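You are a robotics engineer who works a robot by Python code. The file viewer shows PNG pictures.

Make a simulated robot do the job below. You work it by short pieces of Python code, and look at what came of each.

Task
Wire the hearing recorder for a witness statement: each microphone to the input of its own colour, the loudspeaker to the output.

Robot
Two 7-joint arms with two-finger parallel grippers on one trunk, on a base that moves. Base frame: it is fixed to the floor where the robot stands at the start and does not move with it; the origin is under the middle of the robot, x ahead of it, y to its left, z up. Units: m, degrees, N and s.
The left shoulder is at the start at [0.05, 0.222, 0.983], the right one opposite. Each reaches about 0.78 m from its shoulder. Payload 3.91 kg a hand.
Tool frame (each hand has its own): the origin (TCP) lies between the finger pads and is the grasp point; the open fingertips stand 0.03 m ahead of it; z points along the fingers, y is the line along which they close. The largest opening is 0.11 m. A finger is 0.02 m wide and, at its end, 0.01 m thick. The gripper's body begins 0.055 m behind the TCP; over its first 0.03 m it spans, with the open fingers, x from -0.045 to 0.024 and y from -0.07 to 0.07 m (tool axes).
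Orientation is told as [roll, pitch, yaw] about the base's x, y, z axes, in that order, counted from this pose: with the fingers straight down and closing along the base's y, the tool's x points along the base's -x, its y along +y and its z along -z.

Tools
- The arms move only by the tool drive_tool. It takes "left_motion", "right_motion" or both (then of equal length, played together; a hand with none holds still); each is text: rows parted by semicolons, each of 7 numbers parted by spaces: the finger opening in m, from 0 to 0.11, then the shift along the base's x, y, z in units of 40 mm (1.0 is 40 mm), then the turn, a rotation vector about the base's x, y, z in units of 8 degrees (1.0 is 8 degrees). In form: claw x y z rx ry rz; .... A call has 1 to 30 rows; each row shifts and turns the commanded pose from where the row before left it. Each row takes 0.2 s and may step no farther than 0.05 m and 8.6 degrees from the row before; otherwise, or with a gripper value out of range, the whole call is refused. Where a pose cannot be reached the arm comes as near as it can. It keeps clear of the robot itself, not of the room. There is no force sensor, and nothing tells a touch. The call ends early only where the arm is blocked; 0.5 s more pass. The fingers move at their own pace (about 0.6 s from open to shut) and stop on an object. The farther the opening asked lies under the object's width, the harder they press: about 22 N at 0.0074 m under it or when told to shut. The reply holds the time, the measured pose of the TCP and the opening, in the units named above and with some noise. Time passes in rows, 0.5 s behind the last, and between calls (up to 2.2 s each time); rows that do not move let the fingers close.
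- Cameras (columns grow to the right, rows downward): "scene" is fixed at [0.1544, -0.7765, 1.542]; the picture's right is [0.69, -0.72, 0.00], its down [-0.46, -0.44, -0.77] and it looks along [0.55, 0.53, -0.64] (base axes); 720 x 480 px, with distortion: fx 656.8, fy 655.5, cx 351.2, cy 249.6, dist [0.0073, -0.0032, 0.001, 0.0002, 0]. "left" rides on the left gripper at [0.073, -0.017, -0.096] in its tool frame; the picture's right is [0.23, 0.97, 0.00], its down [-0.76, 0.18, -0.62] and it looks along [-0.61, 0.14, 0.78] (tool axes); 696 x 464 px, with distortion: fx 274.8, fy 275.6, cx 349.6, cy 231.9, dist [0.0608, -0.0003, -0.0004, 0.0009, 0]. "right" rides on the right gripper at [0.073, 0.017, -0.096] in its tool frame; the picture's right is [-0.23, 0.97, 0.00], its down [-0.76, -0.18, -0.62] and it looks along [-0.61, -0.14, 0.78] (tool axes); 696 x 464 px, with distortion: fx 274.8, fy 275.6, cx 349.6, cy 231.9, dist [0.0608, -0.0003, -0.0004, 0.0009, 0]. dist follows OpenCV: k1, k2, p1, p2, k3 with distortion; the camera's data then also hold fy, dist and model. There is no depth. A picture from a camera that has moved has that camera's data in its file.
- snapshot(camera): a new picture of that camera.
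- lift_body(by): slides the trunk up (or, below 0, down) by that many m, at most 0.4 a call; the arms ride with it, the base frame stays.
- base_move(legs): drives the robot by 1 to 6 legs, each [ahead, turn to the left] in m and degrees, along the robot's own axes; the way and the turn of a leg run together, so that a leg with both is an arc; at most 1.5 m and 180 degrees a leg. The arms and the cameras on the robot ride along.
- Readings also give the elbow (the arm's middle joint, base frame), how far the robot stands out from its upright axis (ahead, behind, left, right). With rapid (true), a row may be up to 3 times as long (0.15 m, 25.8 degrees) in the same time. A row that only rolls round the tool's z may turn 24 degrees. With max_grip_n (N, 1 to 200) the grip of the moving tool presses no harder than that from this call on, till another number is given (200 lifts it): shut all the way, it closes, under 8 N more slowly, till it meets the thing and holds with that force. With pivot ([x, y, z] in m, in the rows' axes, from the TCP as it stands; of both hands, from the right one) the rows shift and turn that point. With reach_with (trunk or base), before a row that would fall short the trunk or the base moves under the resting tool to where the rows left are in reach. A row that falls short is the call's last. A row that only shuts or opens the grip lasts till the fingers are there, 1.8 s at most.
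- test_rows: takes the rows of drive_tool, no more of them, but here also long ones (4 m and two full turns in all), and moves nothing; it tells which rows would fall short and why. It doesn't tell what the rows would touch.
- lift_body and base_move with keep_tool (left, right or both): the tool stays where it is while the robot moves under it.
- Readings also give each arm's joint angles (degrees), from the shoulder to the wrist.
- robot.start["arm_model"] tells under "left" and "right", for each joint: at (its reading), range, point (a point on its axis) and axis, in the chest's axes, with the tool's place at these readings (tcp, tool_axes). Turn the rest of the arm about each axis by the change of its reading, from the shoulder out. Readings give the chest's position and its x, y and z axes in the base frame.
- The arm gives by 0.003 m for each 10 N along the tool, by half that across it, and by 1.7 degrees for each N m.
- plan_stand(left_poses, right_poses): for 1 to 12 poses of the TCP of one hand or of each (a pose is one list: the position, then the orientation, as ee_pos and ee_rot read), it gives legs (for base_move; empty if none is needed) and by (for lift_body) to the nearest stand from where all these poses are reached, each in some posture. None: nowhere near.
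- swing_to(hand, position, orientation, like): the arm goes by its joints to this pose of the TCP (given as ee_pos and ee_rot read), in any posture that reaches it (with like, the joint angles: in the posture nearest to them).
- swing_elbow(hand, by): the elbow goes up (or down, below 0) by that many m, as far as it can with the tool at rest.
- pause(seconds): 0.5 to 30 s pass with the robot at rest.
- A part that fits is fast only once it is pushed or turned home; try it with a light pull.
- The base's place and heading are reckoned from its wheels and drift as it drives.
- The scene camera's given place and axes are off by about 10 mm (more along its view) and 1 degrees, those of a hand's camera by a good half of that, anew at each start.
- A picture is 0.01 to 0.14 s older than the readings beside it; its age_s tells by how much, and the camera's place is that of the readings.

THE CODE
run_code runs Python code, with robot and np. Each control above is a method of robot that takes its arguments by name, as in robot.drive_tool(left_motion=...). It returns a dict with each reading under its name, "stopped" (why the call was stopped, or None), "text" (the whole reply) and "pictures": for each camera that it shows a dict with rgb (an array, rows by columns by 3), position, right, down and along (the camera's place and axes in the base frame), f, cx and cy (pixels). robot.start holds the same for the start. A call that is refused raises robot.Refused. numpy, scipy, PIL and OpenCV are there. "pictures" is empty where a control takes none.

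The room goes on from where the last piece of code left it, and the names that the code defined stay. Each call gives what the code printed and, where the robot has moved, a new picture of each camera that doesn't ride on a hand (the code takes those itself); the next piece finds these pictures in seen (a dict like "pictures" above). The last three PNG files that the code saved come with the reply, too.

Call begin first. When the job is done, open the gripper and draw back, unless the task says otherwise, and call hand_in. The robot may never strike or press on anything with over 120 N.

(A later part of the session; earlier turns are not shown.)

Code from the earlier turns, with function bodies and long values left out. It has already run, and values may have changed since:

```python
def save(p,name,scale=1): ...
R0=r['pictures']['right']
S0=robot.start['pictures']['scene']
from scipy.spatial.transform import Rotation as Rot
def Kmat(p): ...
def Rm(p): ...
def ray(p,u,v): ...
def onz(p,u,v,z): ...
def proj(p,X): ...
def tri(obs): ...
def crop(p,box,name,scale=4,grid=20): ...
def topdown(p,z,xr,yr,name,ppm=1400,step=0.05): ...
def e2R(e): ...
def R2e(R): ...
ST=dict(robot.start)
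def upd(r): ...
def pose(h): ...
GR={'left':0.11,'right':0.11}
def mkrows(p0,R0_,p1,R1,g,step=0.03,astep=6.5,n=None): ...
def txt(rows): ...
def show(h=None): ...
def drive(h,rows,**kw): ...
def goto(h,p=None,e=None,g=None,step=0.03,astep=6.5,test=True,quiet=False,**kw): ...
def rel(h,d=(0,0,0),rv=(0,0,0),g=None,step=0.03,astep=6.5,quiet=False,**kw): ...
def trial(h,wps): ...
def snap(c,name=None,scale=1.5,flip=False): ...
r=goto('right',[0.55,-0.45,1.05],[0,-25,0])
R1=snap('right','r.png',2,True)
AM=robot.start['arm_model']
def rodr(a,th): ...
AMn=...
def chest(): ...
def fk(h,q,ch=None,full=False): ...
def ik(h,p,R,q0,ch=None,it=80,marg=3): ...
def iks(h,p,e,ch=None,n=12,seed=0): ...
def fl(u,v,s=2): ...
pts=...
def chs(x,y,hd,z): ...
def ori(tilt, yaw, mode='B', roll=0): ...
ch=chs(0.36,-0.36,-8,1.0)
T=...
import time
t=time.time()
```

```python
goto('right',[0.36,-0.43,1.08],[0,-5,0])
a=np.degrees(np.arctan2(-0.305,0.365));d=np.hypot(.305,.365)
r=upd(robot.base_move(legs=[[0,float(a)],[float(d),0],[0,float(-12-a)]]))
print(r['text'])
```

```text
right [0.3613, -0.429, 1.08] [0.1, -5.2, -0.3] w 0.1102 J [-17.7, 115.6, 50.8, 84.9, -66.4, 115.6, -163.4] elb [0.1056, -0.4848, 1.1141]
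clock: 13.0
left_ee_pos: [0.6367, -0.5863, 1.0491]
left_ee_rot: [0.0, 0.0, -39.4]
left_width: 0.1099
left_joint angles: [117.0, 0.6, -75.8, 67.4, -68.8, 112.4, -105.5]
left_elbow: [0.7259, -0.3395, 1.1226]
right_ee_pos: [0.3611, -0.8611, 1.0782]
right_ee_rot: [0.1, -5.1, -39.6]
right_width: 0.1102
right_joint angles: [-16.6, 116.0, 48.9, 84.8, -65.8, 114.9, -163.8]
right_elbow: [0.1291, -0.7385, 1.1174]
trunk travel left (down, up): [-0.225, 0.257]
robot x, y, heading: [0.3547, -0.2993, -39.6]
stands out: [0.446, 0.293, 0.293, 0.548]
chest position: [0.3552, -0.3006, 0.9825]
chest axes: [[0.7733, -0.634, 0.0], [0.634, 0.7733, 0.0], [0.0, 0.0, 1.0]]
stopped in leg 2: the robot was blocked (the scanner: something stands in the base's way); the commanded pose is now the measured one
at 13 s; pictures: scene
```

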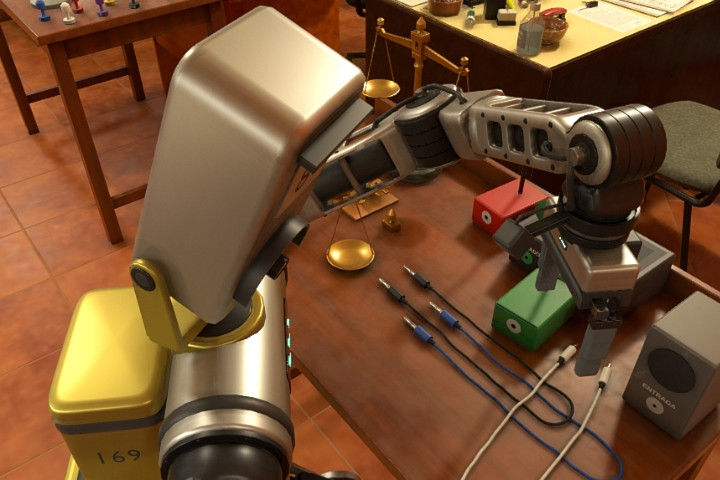

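```python
r=upd(robot.base_move(legs=[[0,27.6]]))
print(r['text'])
L1=snap('left','l.png',2,True)
```

```text
clock: 14.9
left_ee_pos: [0.7404, -0.4165, 1.0502]
left_ee_rot: [0.0, 0.0, -10.8]
left_width: 0.1099
left_joint angles: [117.0, 0.5, -75.7, 67.3, -68.8, 112.4, -105.5]
left_elbow: [0.7016, -0.1549, 1.1236]
right_ee_pos: [0.6287, -0.7899, 1.0793]
right_ee_rot: [0.1, -5.1, -11.0]
right_width: 0.1102
right_joint angles: [-16.5, 116.0, 48.8, 84.8, -65.8, 114.9, -163.9]
right_elbow: [0.3636, -0.796, 1.1174]
trunk travel left (down, up): [-0.225, 0.257]
robot x, y, heading: [0.3506, -0.2975, -10.7]
stands out: [0.446, 0.293, 0.293, 0.548]
chest position: [0.3551, -0.3008, 0.9825]
chest axes: [[0.9825, -0.1864, 0.0001], [0.1864, 0.9825, 0.0003], [-0.0001, -0.0002, 1.0]]
at 15 s; pictures: scene, l.png
```

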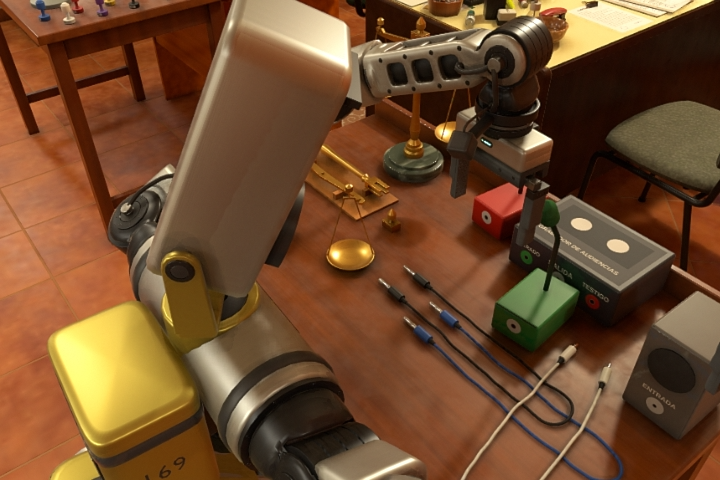

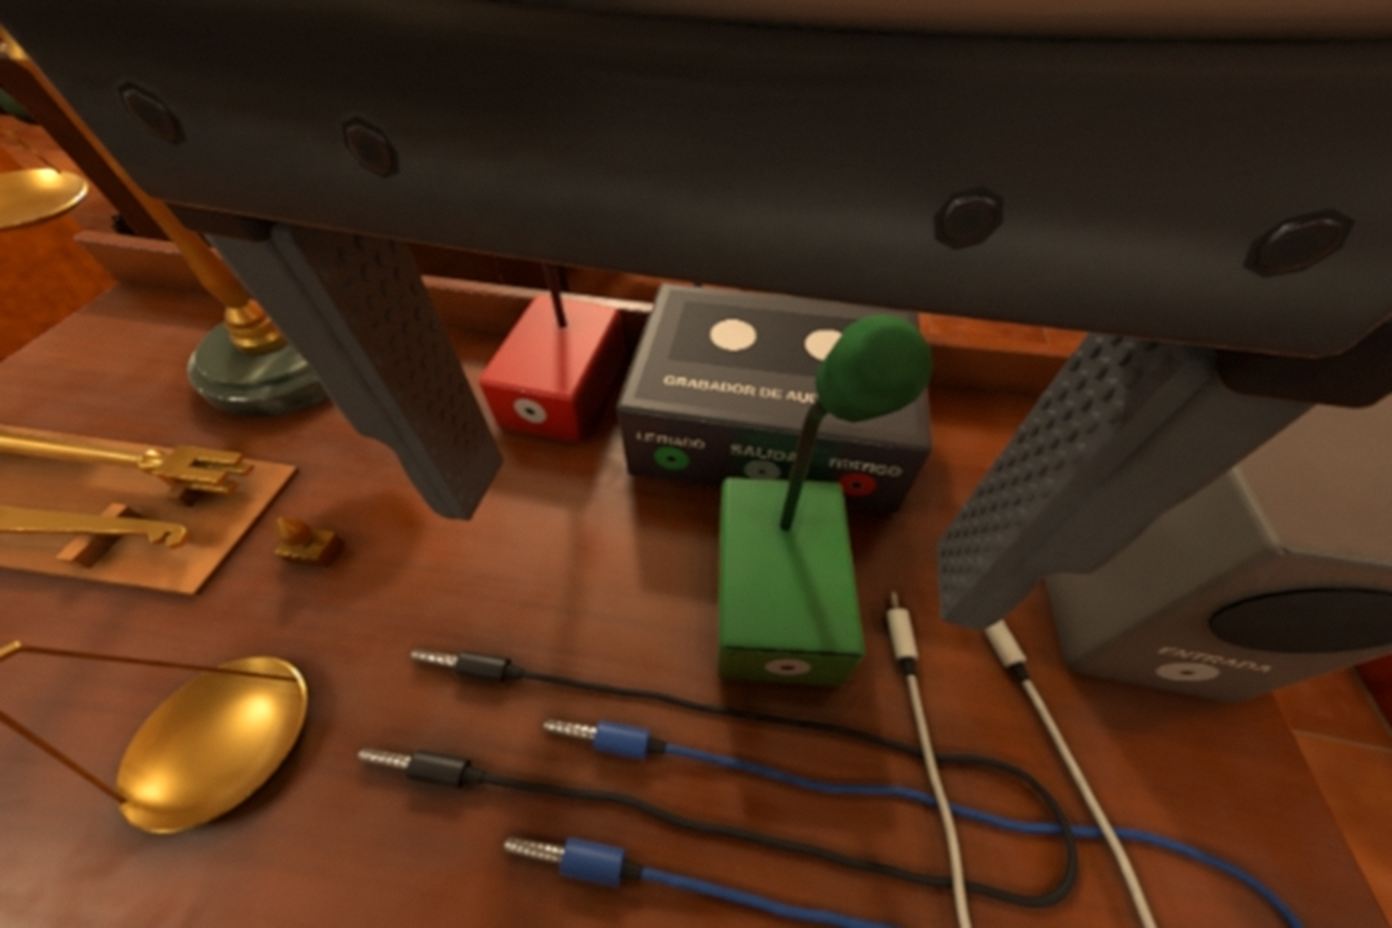

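```python
goto('left',[0.70,-0.30,1.10],None)
def swing(h,p,R,like=None):
    kw=dict(hand=h,position=[float(x) for x in p],orientation=[float(x) for x in R2e(R)])
    if like is not None: kw['like']=[float(x) for x in like]
    r=upd(robot.swing_to(**kw)); 
    if r['stopped']: print('STOPPED',r['stopped'])
    show(h); return r
for h,p in (('right',[0.74,-0.68,1.08]),('left',[0.76,-0.25,1.08])):
    print(h,[(np.round(q).astype(int).tolist(),round(m),np.round(e,2).tolist()) for q,m,e in iks(h,p,ori(55,-10),n=14)])
```

```text
left [0.6992, -0.3017, 1.0956] [-0.1, -0.1, -10.8] w 0.1099 J [137.6, 22.4, -91.7, 88.3, -45.3, 106.2, -108.1] elb [0.6501, -0.0348, 1.1916]
right [([107, 71, -64, 120, -104, 87, 46], 24, [0.42, -0.82, 1.03]), ([2, 122, 26, 120, -87, 54, 49], 24, [0.33, -0.77, 1.15]), ([-8, 114, 41, 120, -92, 64, 49], 24, [0.35, -0.8, 1.11]), ([115, 72, -72, 120, 77, -85, -133], 24, [0.41, -0.82, 1.03]), ([-5, 116, 36, 120, 89, -61, -131], 24, [0.34, -0.79, 1.12])]
left [([135, 42, -86, 128, 82, -93, -94], 16, [0.64, 0.06, 1.15]), ([136, 42, -87, 128, -97, 92, 86], 16, [0.64, 0.06, 1.15]), ([-22, 140, 69, 128, 90, -75, -93], 7, [0.57, 0.06, 1.2]), ([-21, 141, 68, 128, -89, 74, 87], 6, [0.57, 0.06, 1.21])]
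at 16 s; pictures: scene
```

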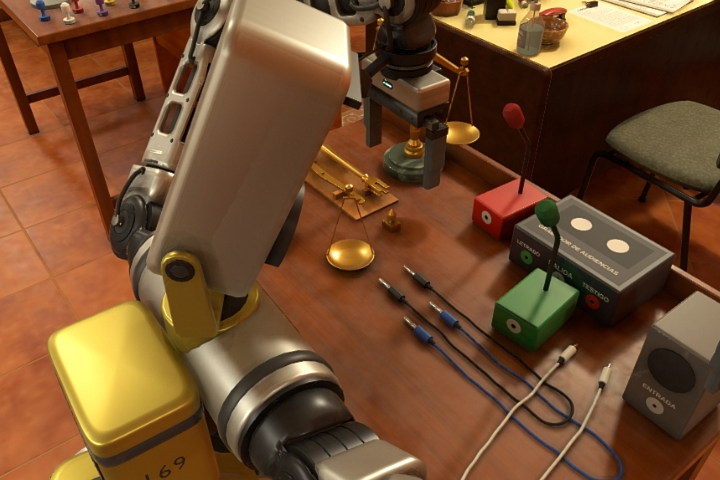

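```python
r=swing('right',[0.74,-0.68,1.08],ori(55,-10),[107,71,-64,120,-104,87,46])
r=swing('left',[0.76,-0.25,1.08],ori(55,-10),[136,42,-87,128,-97,92,86])
print(r['text'])
V={}
V['r1']=snap('right','r.png',2);V['l1']=snap('left','l.png',2)
```

```text
Traceback (most recent call last):
  File "code11", line 2, in <module>
    r=swing('right',[0.74,-0.68,1.08],ori(55,-10),[107,71,-64,120,-104,87,46])
  File "code10", line 6, in swing
    r=upd(robot.swing_to(**kw));
          ~~~~~~~~~~~~~~^^^^^^
Refused: it found no way there; nothing moved
at 16 s; pictures: scene
```

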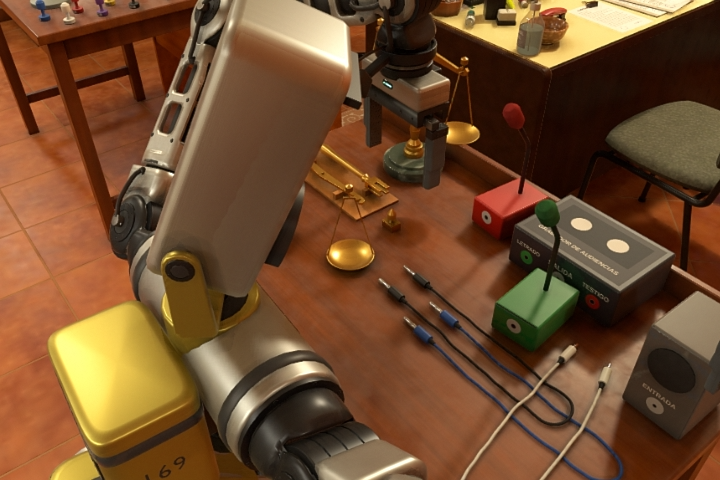

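```python
def jpath(h,q1,q0=None):
    q0=np.array(ST[h+'_joint angles'] if q0 is None else q0,float);q1=np.array(q1,float)
    P=np.array([fk(h,q0+(q1-q0)*s)[0] for s in np.linspace(0,1,21)])
    d=P[-1]-P[0];t=np.clip((P-P[0])@d/max(d@d,1e-9),0,1)
    dev=np.linalg.norm(P-P[0]-t[:,None]*d,axis=1).max()
    print('end',P[-1],R2e(fk(h,q1)[1]),'dev %.3f'%dev,'sink %.3f'%(min(P[0,2],P[-1,2])-P[:,2].min()),'xmax %.2f'%P[:,0].max())
show()
jpath('right',[107,71,-64,120,-104,87,46])
jpath('right',[100,75,-66,85,-100,100,16])
jpath('right',[115,65,-75,95,-85,105,20])
jpath('left',[136,42,-87,128,-97,92,86])
```

```text
left [0.6992, -0.3017, 1.0956] [-0.1, -0.1, -10.8] w 0.1099 J [137.6, 22.4, -91.7, 88.3, -45.3, 106.2, -108.1] elb [0.6501, -0.0348, 1.1916]
right [0.6294, -0.7895, 1.0792] [0.1, -5.1, -11.0] w 0.1102 J [-16.6, 116.0, 48.8, 84.8, -65.8, 114.9, -163.9] elb [0.3636, -0.796, 1.1174]
end [ 0.7402 -0.6782  1.0736] [  0.0144  54.0229 170.2936] dev 0.088 sink 0.068 xmax 0.74
end [ 0.7152 -0.8762  0.995 ] [  1.5069  25.3198 160.3913] dev 0.125 sink 0.032 xmax 0.72
end [ 0.73   -0.729   1.0466] [   1.7761   23.2418 -178.5609] dev 0.114 sink 0.067 xmax 0.73
end [ 0.7575 -0.2529  1.0798] [  0.1283  54.8244 169.7715] dev 0.013 sink 0.009 xmax 0.76
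at 16 s; pictures: none, as the robot has not moved
```

```python
def swingq(h,q):
    p,R=fk(h,q); return swing(h,p,R,q)
for q in ([110,80,-66,85,-100,100,16],[115,80,-70,85,-95,100,16],[120,80,-75,85,-90,100,16]): jpath('right',q)
try:
    r=swingq('right',[115,80,-70,85,-95,100,16])
except Exception as e: print(e)
try:
    r=swing('left',[0.76,-0.25,1.08],ori(55,-10),[136,42,-87,128,-97,92,86])
except Exception as e: print(e)
```

```text
end [ 0.6769 -0.9039  1.0573] [ -2.408   34.8094 153.5733] dev 0.110 sink 0.046 xmax 0.68
end [ 0.6768 -0.8882  1.0661] [ -6.0544  34.7117 154.7208] dev 0.113 sink 0.050 xmax 0.68
end [ 0.6765 -0.8731  1.0696] [ -9.1979  33.7402 156.0746] dev 0.116 sink 0.053 xmax 0.68
right [0.6776, -0.8878, 1.0656] [-5.9, 34.6, 154.6] w 0.1102 J [9.8, 123.0, 0.5, 84.6, -57.7, 68.0, 8.3] elb [0.3085, -0.7697, 1.1446]
left [0.7591, -0.2507, 1.0794] [0.0, 54.9, 170.1] w 0.1099 J [133.8, 42.2, -85.2, 127.7, -98.2, 93.5, 85.5] elb [0.6422, 0.0601, 1.1464]
at 25 s; pictures: scene
```

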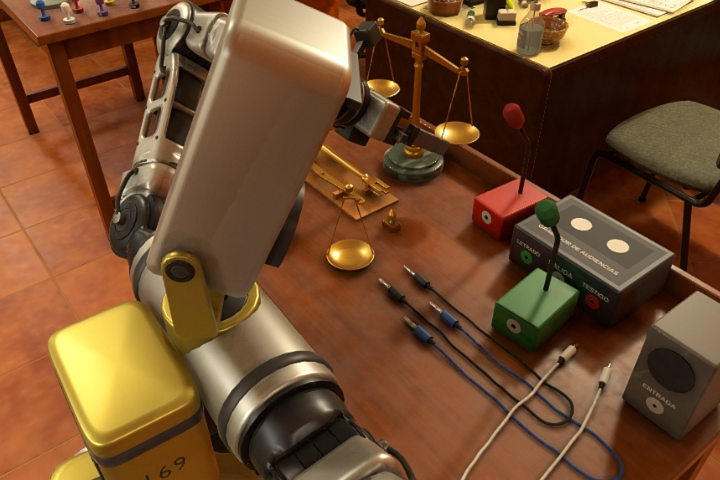

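```python
for q in ([10,95,20,85,-70,80,15],[20,100,20,85,-80,80,20],[110,85,-70,85,-90,85,20],[100,80,-60,85,-90,85,20],[60,90,-20,85,-90,85,20]): 
    jpath('right',q)
try:
    r=swingq('right',[60,90,-20,85,-90,85,20])
except Exception as e: print(e)
```

```text
end [ 0.6847 -0.879   1.0259] [-29.6474  33.4951 144.636 ] dev 0.006 sink 0.000 xmax 0.69
end [ 0.6583 -0.9079  1.1118] [-24.3733  45.7642 137.4168] dev 0.006 sink 0.000 xmax 0.68
end [ 0.6934 -0.907   1.0535] [-20.6144  40.8795 141.7837] dev 0.102 sink 0.048 xmax 0.69
end [ 0.7261 -0.8758  1.0531] [-20.5379  40.8228 146.9822] dev 0.091 sink 0.050 xmax 0.73
end [ 0.6608 -0.9347  1.0437] [-22.5526  40.0111 135.8247] dev 0.028 sink 0.004 xmax 0.68
right [0.6611, -0.9344, 1.044] [-22.5, 39.9, 136.0] w 0.1102 J [25.5, 113.9, -13.3, 84.7, -61.0, 60.8, 13.3] elb [0.2775, -0.7916, 1.0967]
at 26 s; pictures: scene
```

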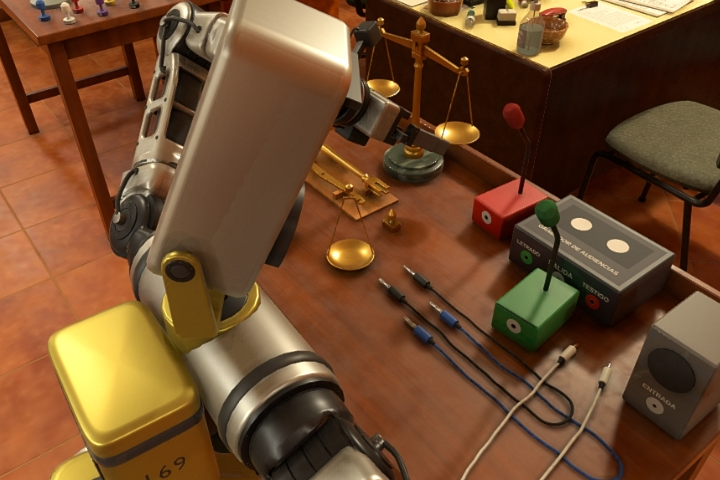

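```python
r=upd(robot.swing_elbow(hand='right',by=-0.12)); print(r['text'])
```

```text
clock: 27.1
left_ee_pos: [0.7591, -0.2506, 1.0794]
left_ee_rot: [-0.1, 54.9, 170.0]
left_width: 0.1099
left_joint angles: [133.7, 42.2, -85.3, 127.9, -98.3, 93.5, 85.5]
left_elbow: [0.6459, 0.0586, 1.1462]
right_ee_pos: [0.6601, -0.9354, 1.0435]
right_ee_rot: [-22.3, 39.9, 136.1]
right_width: 0.1102
right_joint angles: [34.6, 92.1, 2.7, 84.7, -87.6, 82.5, 19.6]
right_elbow: [0.3166, -0.8214, 1.0056]
right hand out of reach, approached as far as the arm can: row 1
trunk travel left (down, up): [-0.225, 0.257]
robot x, y, heading: [0.3506, -0.2975, -10.7]
stands out: [0.466, 0.293, 0.468, 0.637]
chest position: [0.3534, -0.3002, 0.9832]
chest axes: [[0.9826, -0.1859, 0.0001], [0.1859, 0.9826, -0.0001], [-0.0001, 0.0001, 1.0]]
at 27 s; pictures: scene
```

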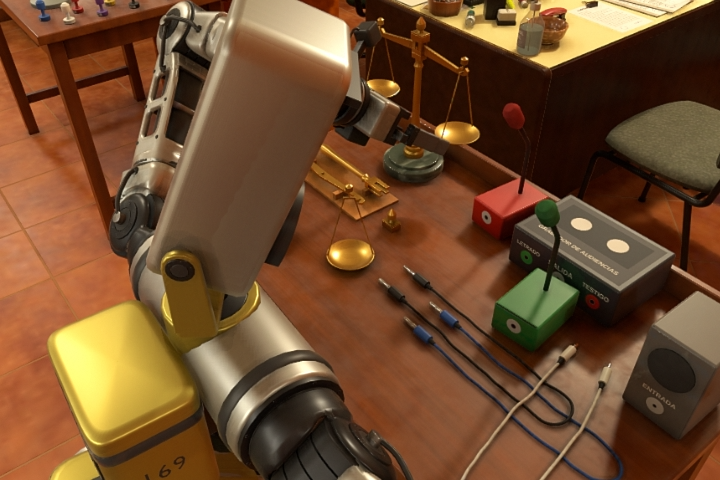

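```python
q,err,mg=ik('right',np.array([0.76,-0.62,1.0]),ori(50,-10),[85,50,-65,110,-110,90,50]);print(q,err);jpath('right',q)
try:
    r=swingq('right',q)
except Exception as e: print(e)
```

```text
[ 109.3949   64.9407  -80.4532  126.7456 -110.9797   82.5696   61.5404] 3.392299849751126e-16
end [ 0.76 -0.62  1.  ] [  0.  50. 170.] dev 0.044 sink 0.004 xmax 0.77
right [0.7615, -0.6189, 1.0003] [-0.1, 49.8, 169.9] w 0.1102 J [105.2, 64.6, -75.8, 126.8, -111.8, 84.4, 61.1] elb [0.4489, -0.8103, 1.0268]
at 30 s; pictures: scene
```

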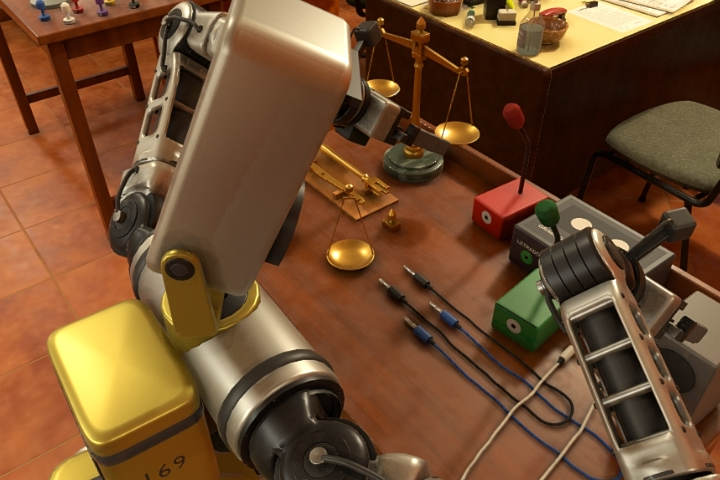

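```python
V={}
V['r1']=snap('right');V['l1']=snap('left')
for i,(p,t,y) in enumerate([([0.78,-0.57,0.92],65,0),([0.76,-0.66,0.87],70,20),([0.77,-0.45,0.88],70,10),([0.79,-0.50,0.86],45,-15)]):
    goto('right',p,ori(t,y)); V['r%d'%(i+2)]=snap('right')
def mont(ims,name,cols=2,scale=1):
    ims=[(i['rgb'] if isinstance(i,dict) else i) for i in ims]
    h=max(i.shape[0] for i in ims);w=max(i.shape[1] for i in ims);rows=(len(ims)+cols-1)//cols
    M=np.zeros((h*rows,w*cols,3),np.uint8)
    for k,i in enumerate(ims): M[k//cols*h:k//cols*h+i.shape[0],k%cols*w:k%cols*w+i.shape[1]]=i
    save(M,name,scale)
mont([V[k] for k in ('r1','l1','r2','r3','r4','r5')],'a.png')
```

```text
STOPPED stopped in row 4 (right hand): the arm was blocked; the commanded pose is now the measured one
right [0.769, -0.5807, 0.9586] [18.6, 68.0, -167.9] w 0.1102 J [91.6, 64.6, -80.8, 140.3, -148.2, 76.8, 70.6] elb [0.4563, -0.8094, 0.9921]
STOPPED stopped in row 4 (right hand): the arm was blocked; the commanded pose is now the measured one
right [0.7535, -0.611, 0.939] [28.1, 71.6, -143.2] w 0.104 J [82.6, 84.1, -80.6, 140.3, -151.9, 41.8, 59.1] elb [0.3553, -0.8261, 0.9832]
right [0.7688, -0.4941, 0.8932] [3.4, 70.3, -166.7] w 0.1101 J [44.4, 47.8, -49.2, 141.2, -164.0, 72.0, 53.8] elb [0.4772, -0.7606, 0.8427]
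right [0.7897, -0.4985, 0.877] [-5.9, 47.2, 160.5] w 0.1101 J [63.2, 32.9, -57.7, 127.0, -148.5, 105.1, 73.3] elb [0.5641, -0.7152, 0.8809]
at 36 s; pictures: scene, a.png
```

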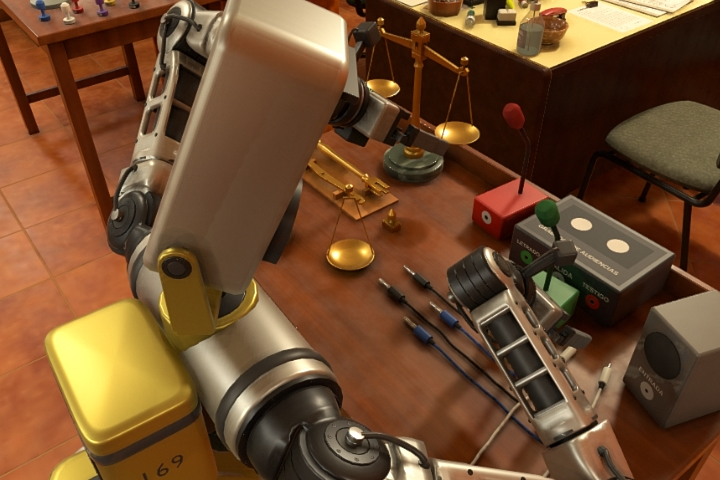

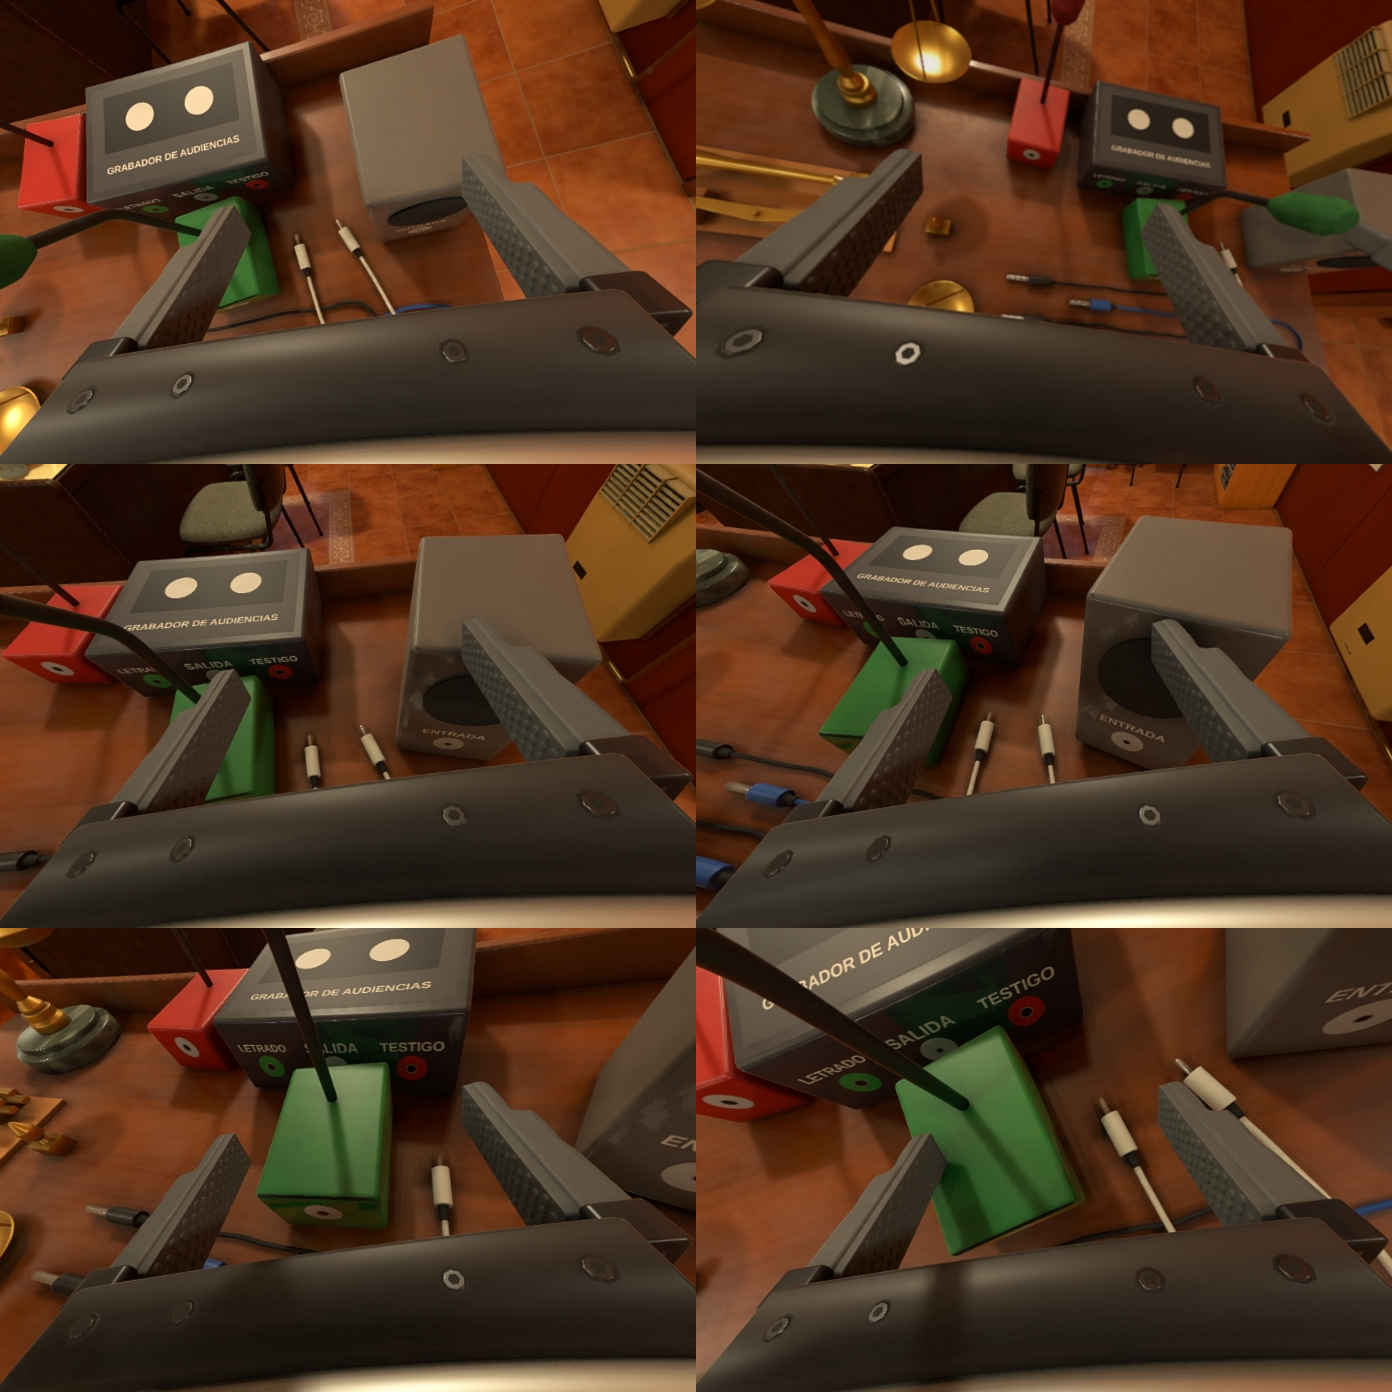

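```python
r=upd(robot.pause(seconds=0.5)); print(r['text'])
S1=snap('scene')
a=topdown(S0,0.75,(0.6,1.2),(-0.85,-0.2),None,1100);b=topdown(S1,0.75,(0.6,1.2),(-0.85,-0.2),None,1100)
mont([a,b],'a.png')
crop(S1,(460,170,720,440),'b.png',4)
```

```text
clock: 36.9
left_ee_pos: [0.7586, -0.2507, 1.0824]
left_ee_rot: [-0.1, 55.0, 170.0]
left_width: 0.1099
left_joint angles: [132.7, 42.0, -84.9, 128.4, -99.1, 93.8, 86.1]
left_elbow: [0.6466, 0.0558, 1.1484]
right_ee_pos: [0.7896, -0.4985, 0.8768]
right_ee_rot: [-6.2, 47.3, 160.2]
right_width: 0.1101
right_joint angles: [63.1, 32.9, -57.6, 127.1, -148.6, 105.0, 73.4]
right_elbow: [0.5628, -0.7175, 0.8792]
trunk travel left (down, up): [-0.227, 0.255]
robot x, y, heading: [0.3506, -0.2975, -10.7]
stands out: [0.497, 0.293, 0.467, 0.439]
chest position: [0.3523, -0.2997, 0.9864]
chest axes: [[0.9826, -0.1859, 0.0023], [0.1859, 0.9826, -0.0003], [-0.0022, 0.0007, 1.0]]
at 37 s; pictures: scene, a.png, b.png
```

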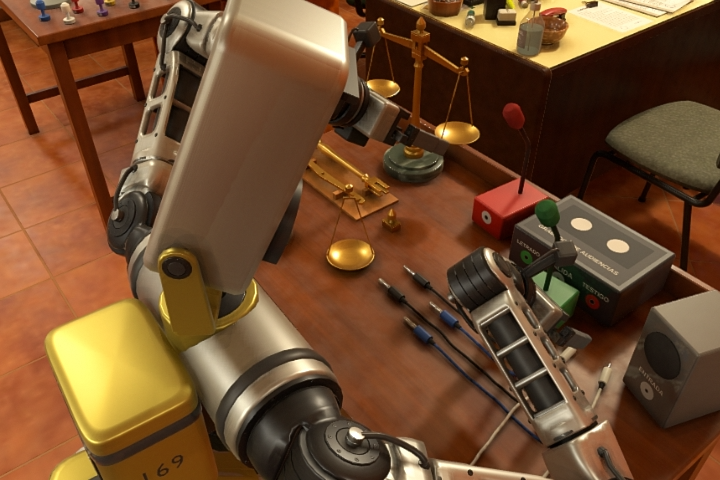

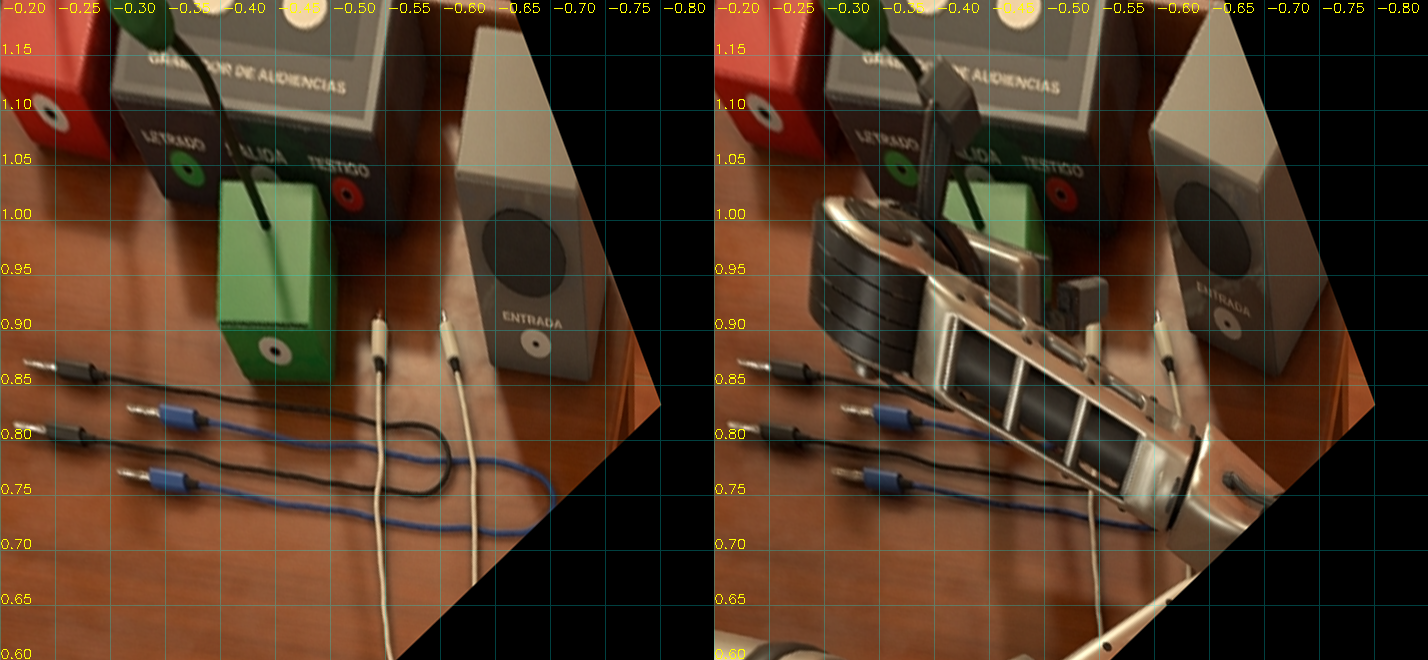

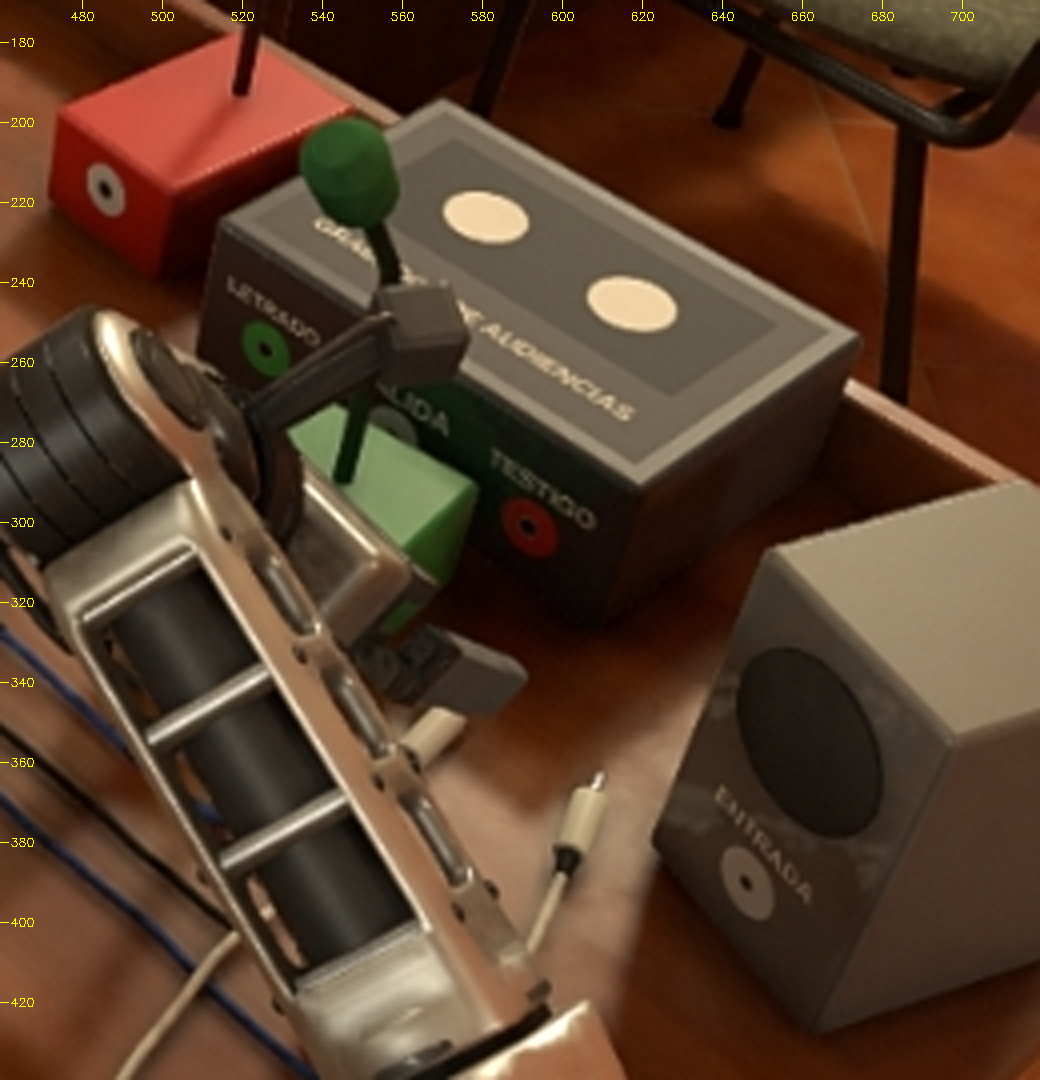

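```python
def drive(h,rows,**kw):
    r=None
    for i in range(0,len(rows),30):
        r=upd(robot.drive_tool(**{h+'_motion':txt(rows[i:i+30])},**kw))
        GR[h]=rows[min(i+29,len(rows)-1)][0]
        if r['stopped'] or 'out of reach' in r['text'] or 'short by' in r['text']:
            print(r['text']); raise RuntimeError('move did not finish')
    return r
obs={'testigo':{'r1':(257,184.5),'r2':(280,672.5-464),'r3':(981-696,647-464),'r4':(411.5,1068-928),'r5':(1026-696,1011-928)},
'letrado':{'r1':(155,209),'r2':(157,682-464),'r4':(271,1066-928),'r5':(860-696,1083-928)},
'red':{'r1':(68,209),'r2':(57,669-464),'r3':(805-696,604-464),'r4':(186,1046-928),'r5':(728-696,1101-928)},
'w1':{'r1':(304,255),'r2':(312,759-464),'r3':(984-696,736-464),'r4':(442,1186-928),'r5':(1119-696,1133-928)},
'w2':{'r1':(348,240),'r2':(372,748-464),'r3':(1046-696,740-464),'r5':(1210-696,1088-928)},
'spkTL':{'r1':(358,182)},
}
for k,o in obs.items():
    if len(o)>1: print(k,*tri([(V[v],*uv) for v,uv in o.items()]))
for v in V: print(v,V[v]['position'],V[v]['tcp'],V[v]['age_s'])
print('spk',onz(V['r1'],358,182,0.92),onz(V['r1'],385,240,0.75))
print('L1', tri([(L1,*fl(672,458)),(V['l1'],1104-696,184)]),tri([(L1,*fl(530,411)),(V['l1'],1031-696,155)]))
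```

```text
testigo [ 0.886  -0.5197  0.8358] [0.0017 0.0025 0.0026 0.0021 0.0029]
letrado [ 0.9043 -0.3918  0.8367] [0.0009 0.0029 0.0022 0.0021]
red [ 0.9493 -0.2788  0.834 ] [0.0002 0.0037 0.0021 0.0017 0.0032]
w1 [ 0.795  -0.5394  0.8097] [0.001  0.0027 0.0015 0.0023 0.0012]
w2 [ 0.7941 -0.5964  0.8122] [0.0017 0.0017 0.0027 0.0024]
r1 [ 0.731  -0.6318  1.1171] [ 0.7615 -0.6189  1.0003] 0.029
l1 [ 0.7284 -0.2269  1.1931] [ 0.7594 -0.2509  1.0796] 0.056
r2 [ 0.7046 -0.5825  1.0618] [ 0.769  -0.5807  0.9586] 0.05
r3 [ 0.6833 -0.6262  1.0378] [ 0.7535 -0.611   0.939 ] 0.027
r4 [ 0.7056 -0.5208  0.994 ] [ 0.7688 -0.4941  0.8932] 0.044
r5 [ 0.7608 -0.5181  0.9946] [ 0.7897 -0.4985  0.877 ] 0.038
spk [ 0.8112 -0.6293  0.92  ] [ 0.7894 -0.6344  0.75  ]
L1 (array([ 0.9098, -0.3942,  0.8339]), array([0.0057, 0.0057])) (array([ 0.9508, -0.283 ,  0.8345]), array([0.0056, 0.0056]))
at 37 s; pictures: none, as the robot has not moved
```

```python
r=upd(robot.lift_body(by=0.035)); print(r['stopped']); show()
r=upd(robot.base_move(legs=[[-0.07,0]])); print(r['stopped']); show()
r=upd(robot.lift_body(by=0.06)); print(r['text'])
W={}
W['r1']=snap('right');W['l1']=snap('left');W['s']=snap('scene')
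mont([W['r1'],W['l1']],'a.png')
```

```text
None
left [0.7605, -0.2504, 1.1147] [0.0, 54.9, 170.0] w 0.1099 J [133.0, 42.1, -84.8, 128.0, -98.8, 93.8, 85.7] elb [0.6452, 0.0607, 1.1786]
right [0.7885, -0.5007, 0.895] [-0.5, 45.1, 164.5] w 0.1101 J [63.8, 32.6, -60.2, 125.5, -147.8, 106.2, 72.2] elb [0.5673, -0.7138, 0.9141]
None
left [0.6898, -0.2379, 1.1157] [0.0, 54.9, 169.9] w 0.1099 J [133.0, 42.0, -84.8, 127.9, -98.8, 93.8, 85.6] elb [0.5791, 0.0719, 1.181]
right [0.7187, -0.4876, 0.8943] [-0.5, 45.1, 164.4] w 0.1101 J [63.9, 32.6, -60.2, 125.5, -147.8, 106.2, 72.1] elb [0.499, -0.7024, 0.9146]
clock: 40.5
left_ee_pos: [0.6903, -0.2373, 1.1734]
left_ee_rot: [0.0, 54.9, 169.9]
left_width: 0.1099
left_joint angles: [133.2, 42.0, -84.7, 127.5, -98.5, 93.9, 85.3]
left_elbow: [0.579, 0.0718, 1.2392]
right_ee_pos: [0.7195, -0.4877, 0.9543]
right_ee_rot: [-0.4, 45.0, 164.3]
right_width: 0.1101
right_joint angles: [64.1, 32.4, -59.8, 125.5, -147.5, 106.6, 72.0]
right_elbow: [0.4979, -0.7023, 0.973]
trunk travel left (down, up): [-0.322, 0.161]
robot x, y, heading: [0.2859, -0.2863, -10.7]
stands out: [0.498, 0.293, 0.467, 0.436]
chest position: [0.2839, -0.2866, 1.0769]
chest axes: [[0.9822, -0.1876, -0.0001], [0.1876, 0.9822, 0.0], [0.0001, 0.0, 1.0]]
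at 40 s; pictures: scene, a.png
```

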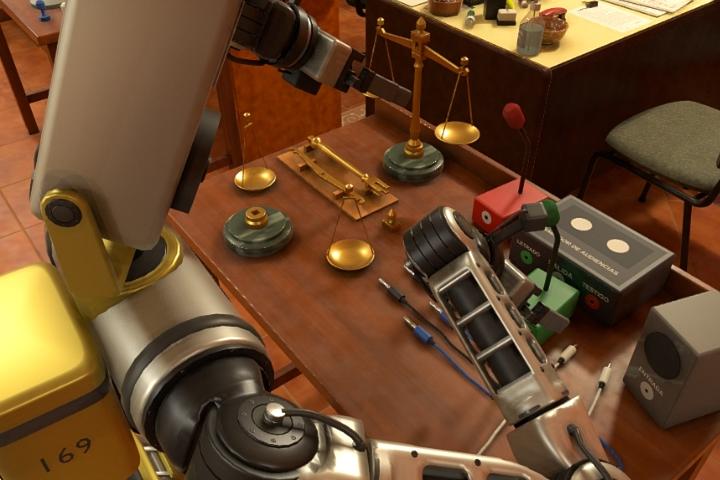

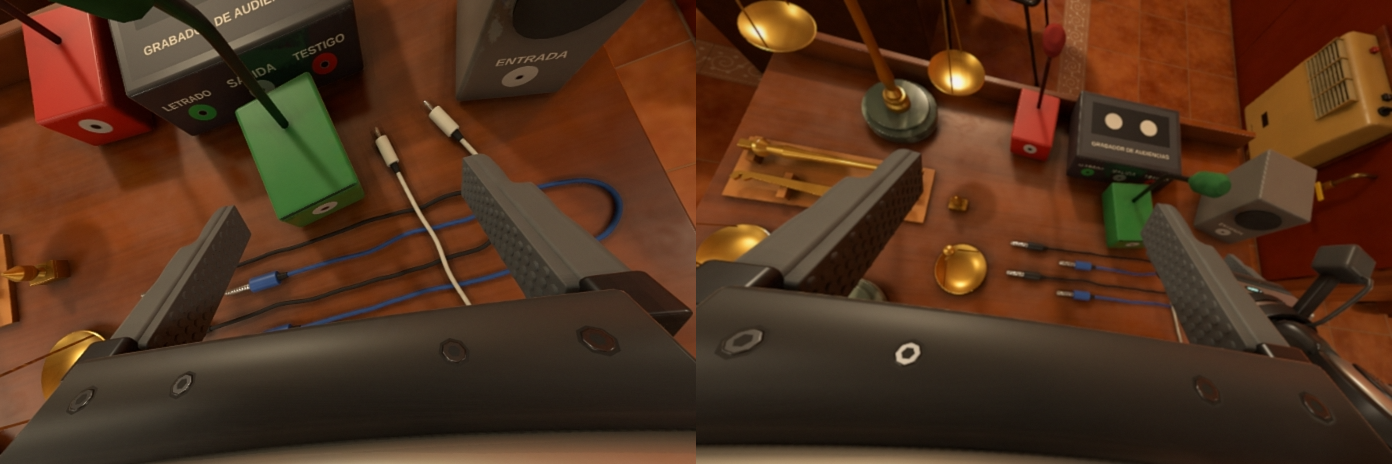

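```python
save(W['l1'],'a.png',2);save(V['l1'],'b.png',2)
def t2(name,*obs):
    X,e=tri(obs);print(name,X,e);return X
t2('ghead',(W['l1'],1209-696,184),(V['l1'],1313-696,214),(L1,*fl(873,368)))
t2('rhead',(W['l1'],1054-696,41),(V['l1'],1063-696,3))
t2('hanger',(W['l1'],949-696,247),(S0,349,187))
t2('testigo',(W['r1'],323.5,63),(V['r5'],1026-696,1011-928),(V['r3'],981-696,647-464))
t2('spkjack',(W['r1'],519.5,77),(V['r5'],1363-696,1019-928),(V['r3'],1127-696,742-464),(V['r2'],450,743-464))
t2('gjack',(W['r1'],325,208),(V['r4'],322,1212-928),(L1,*fl(787,666)))
```

```text
ghead [ 0.7921 -0.4679  1.0272] [0.0032 0.0017 0.0048]
rhead [ 0.9913 -0.2902  1.0082] [0.0031 0.0031]
hanger [ 0.7425 -0.181   0.9661] [0.0199 0.0199]
testigo [ 0.8909 -0.5195  0.8321] [0.0021 0.0015 0.0035]
spkjack [ 0.7904 -0.6656  0.8202] [0.0059 0.0022 0.0028 0.0085]
gjack [ 0.7639 -0.4671  0.8439] [0.0014 0.0041 0.0045]
at 40 s; pictures: a.png, b.png
```

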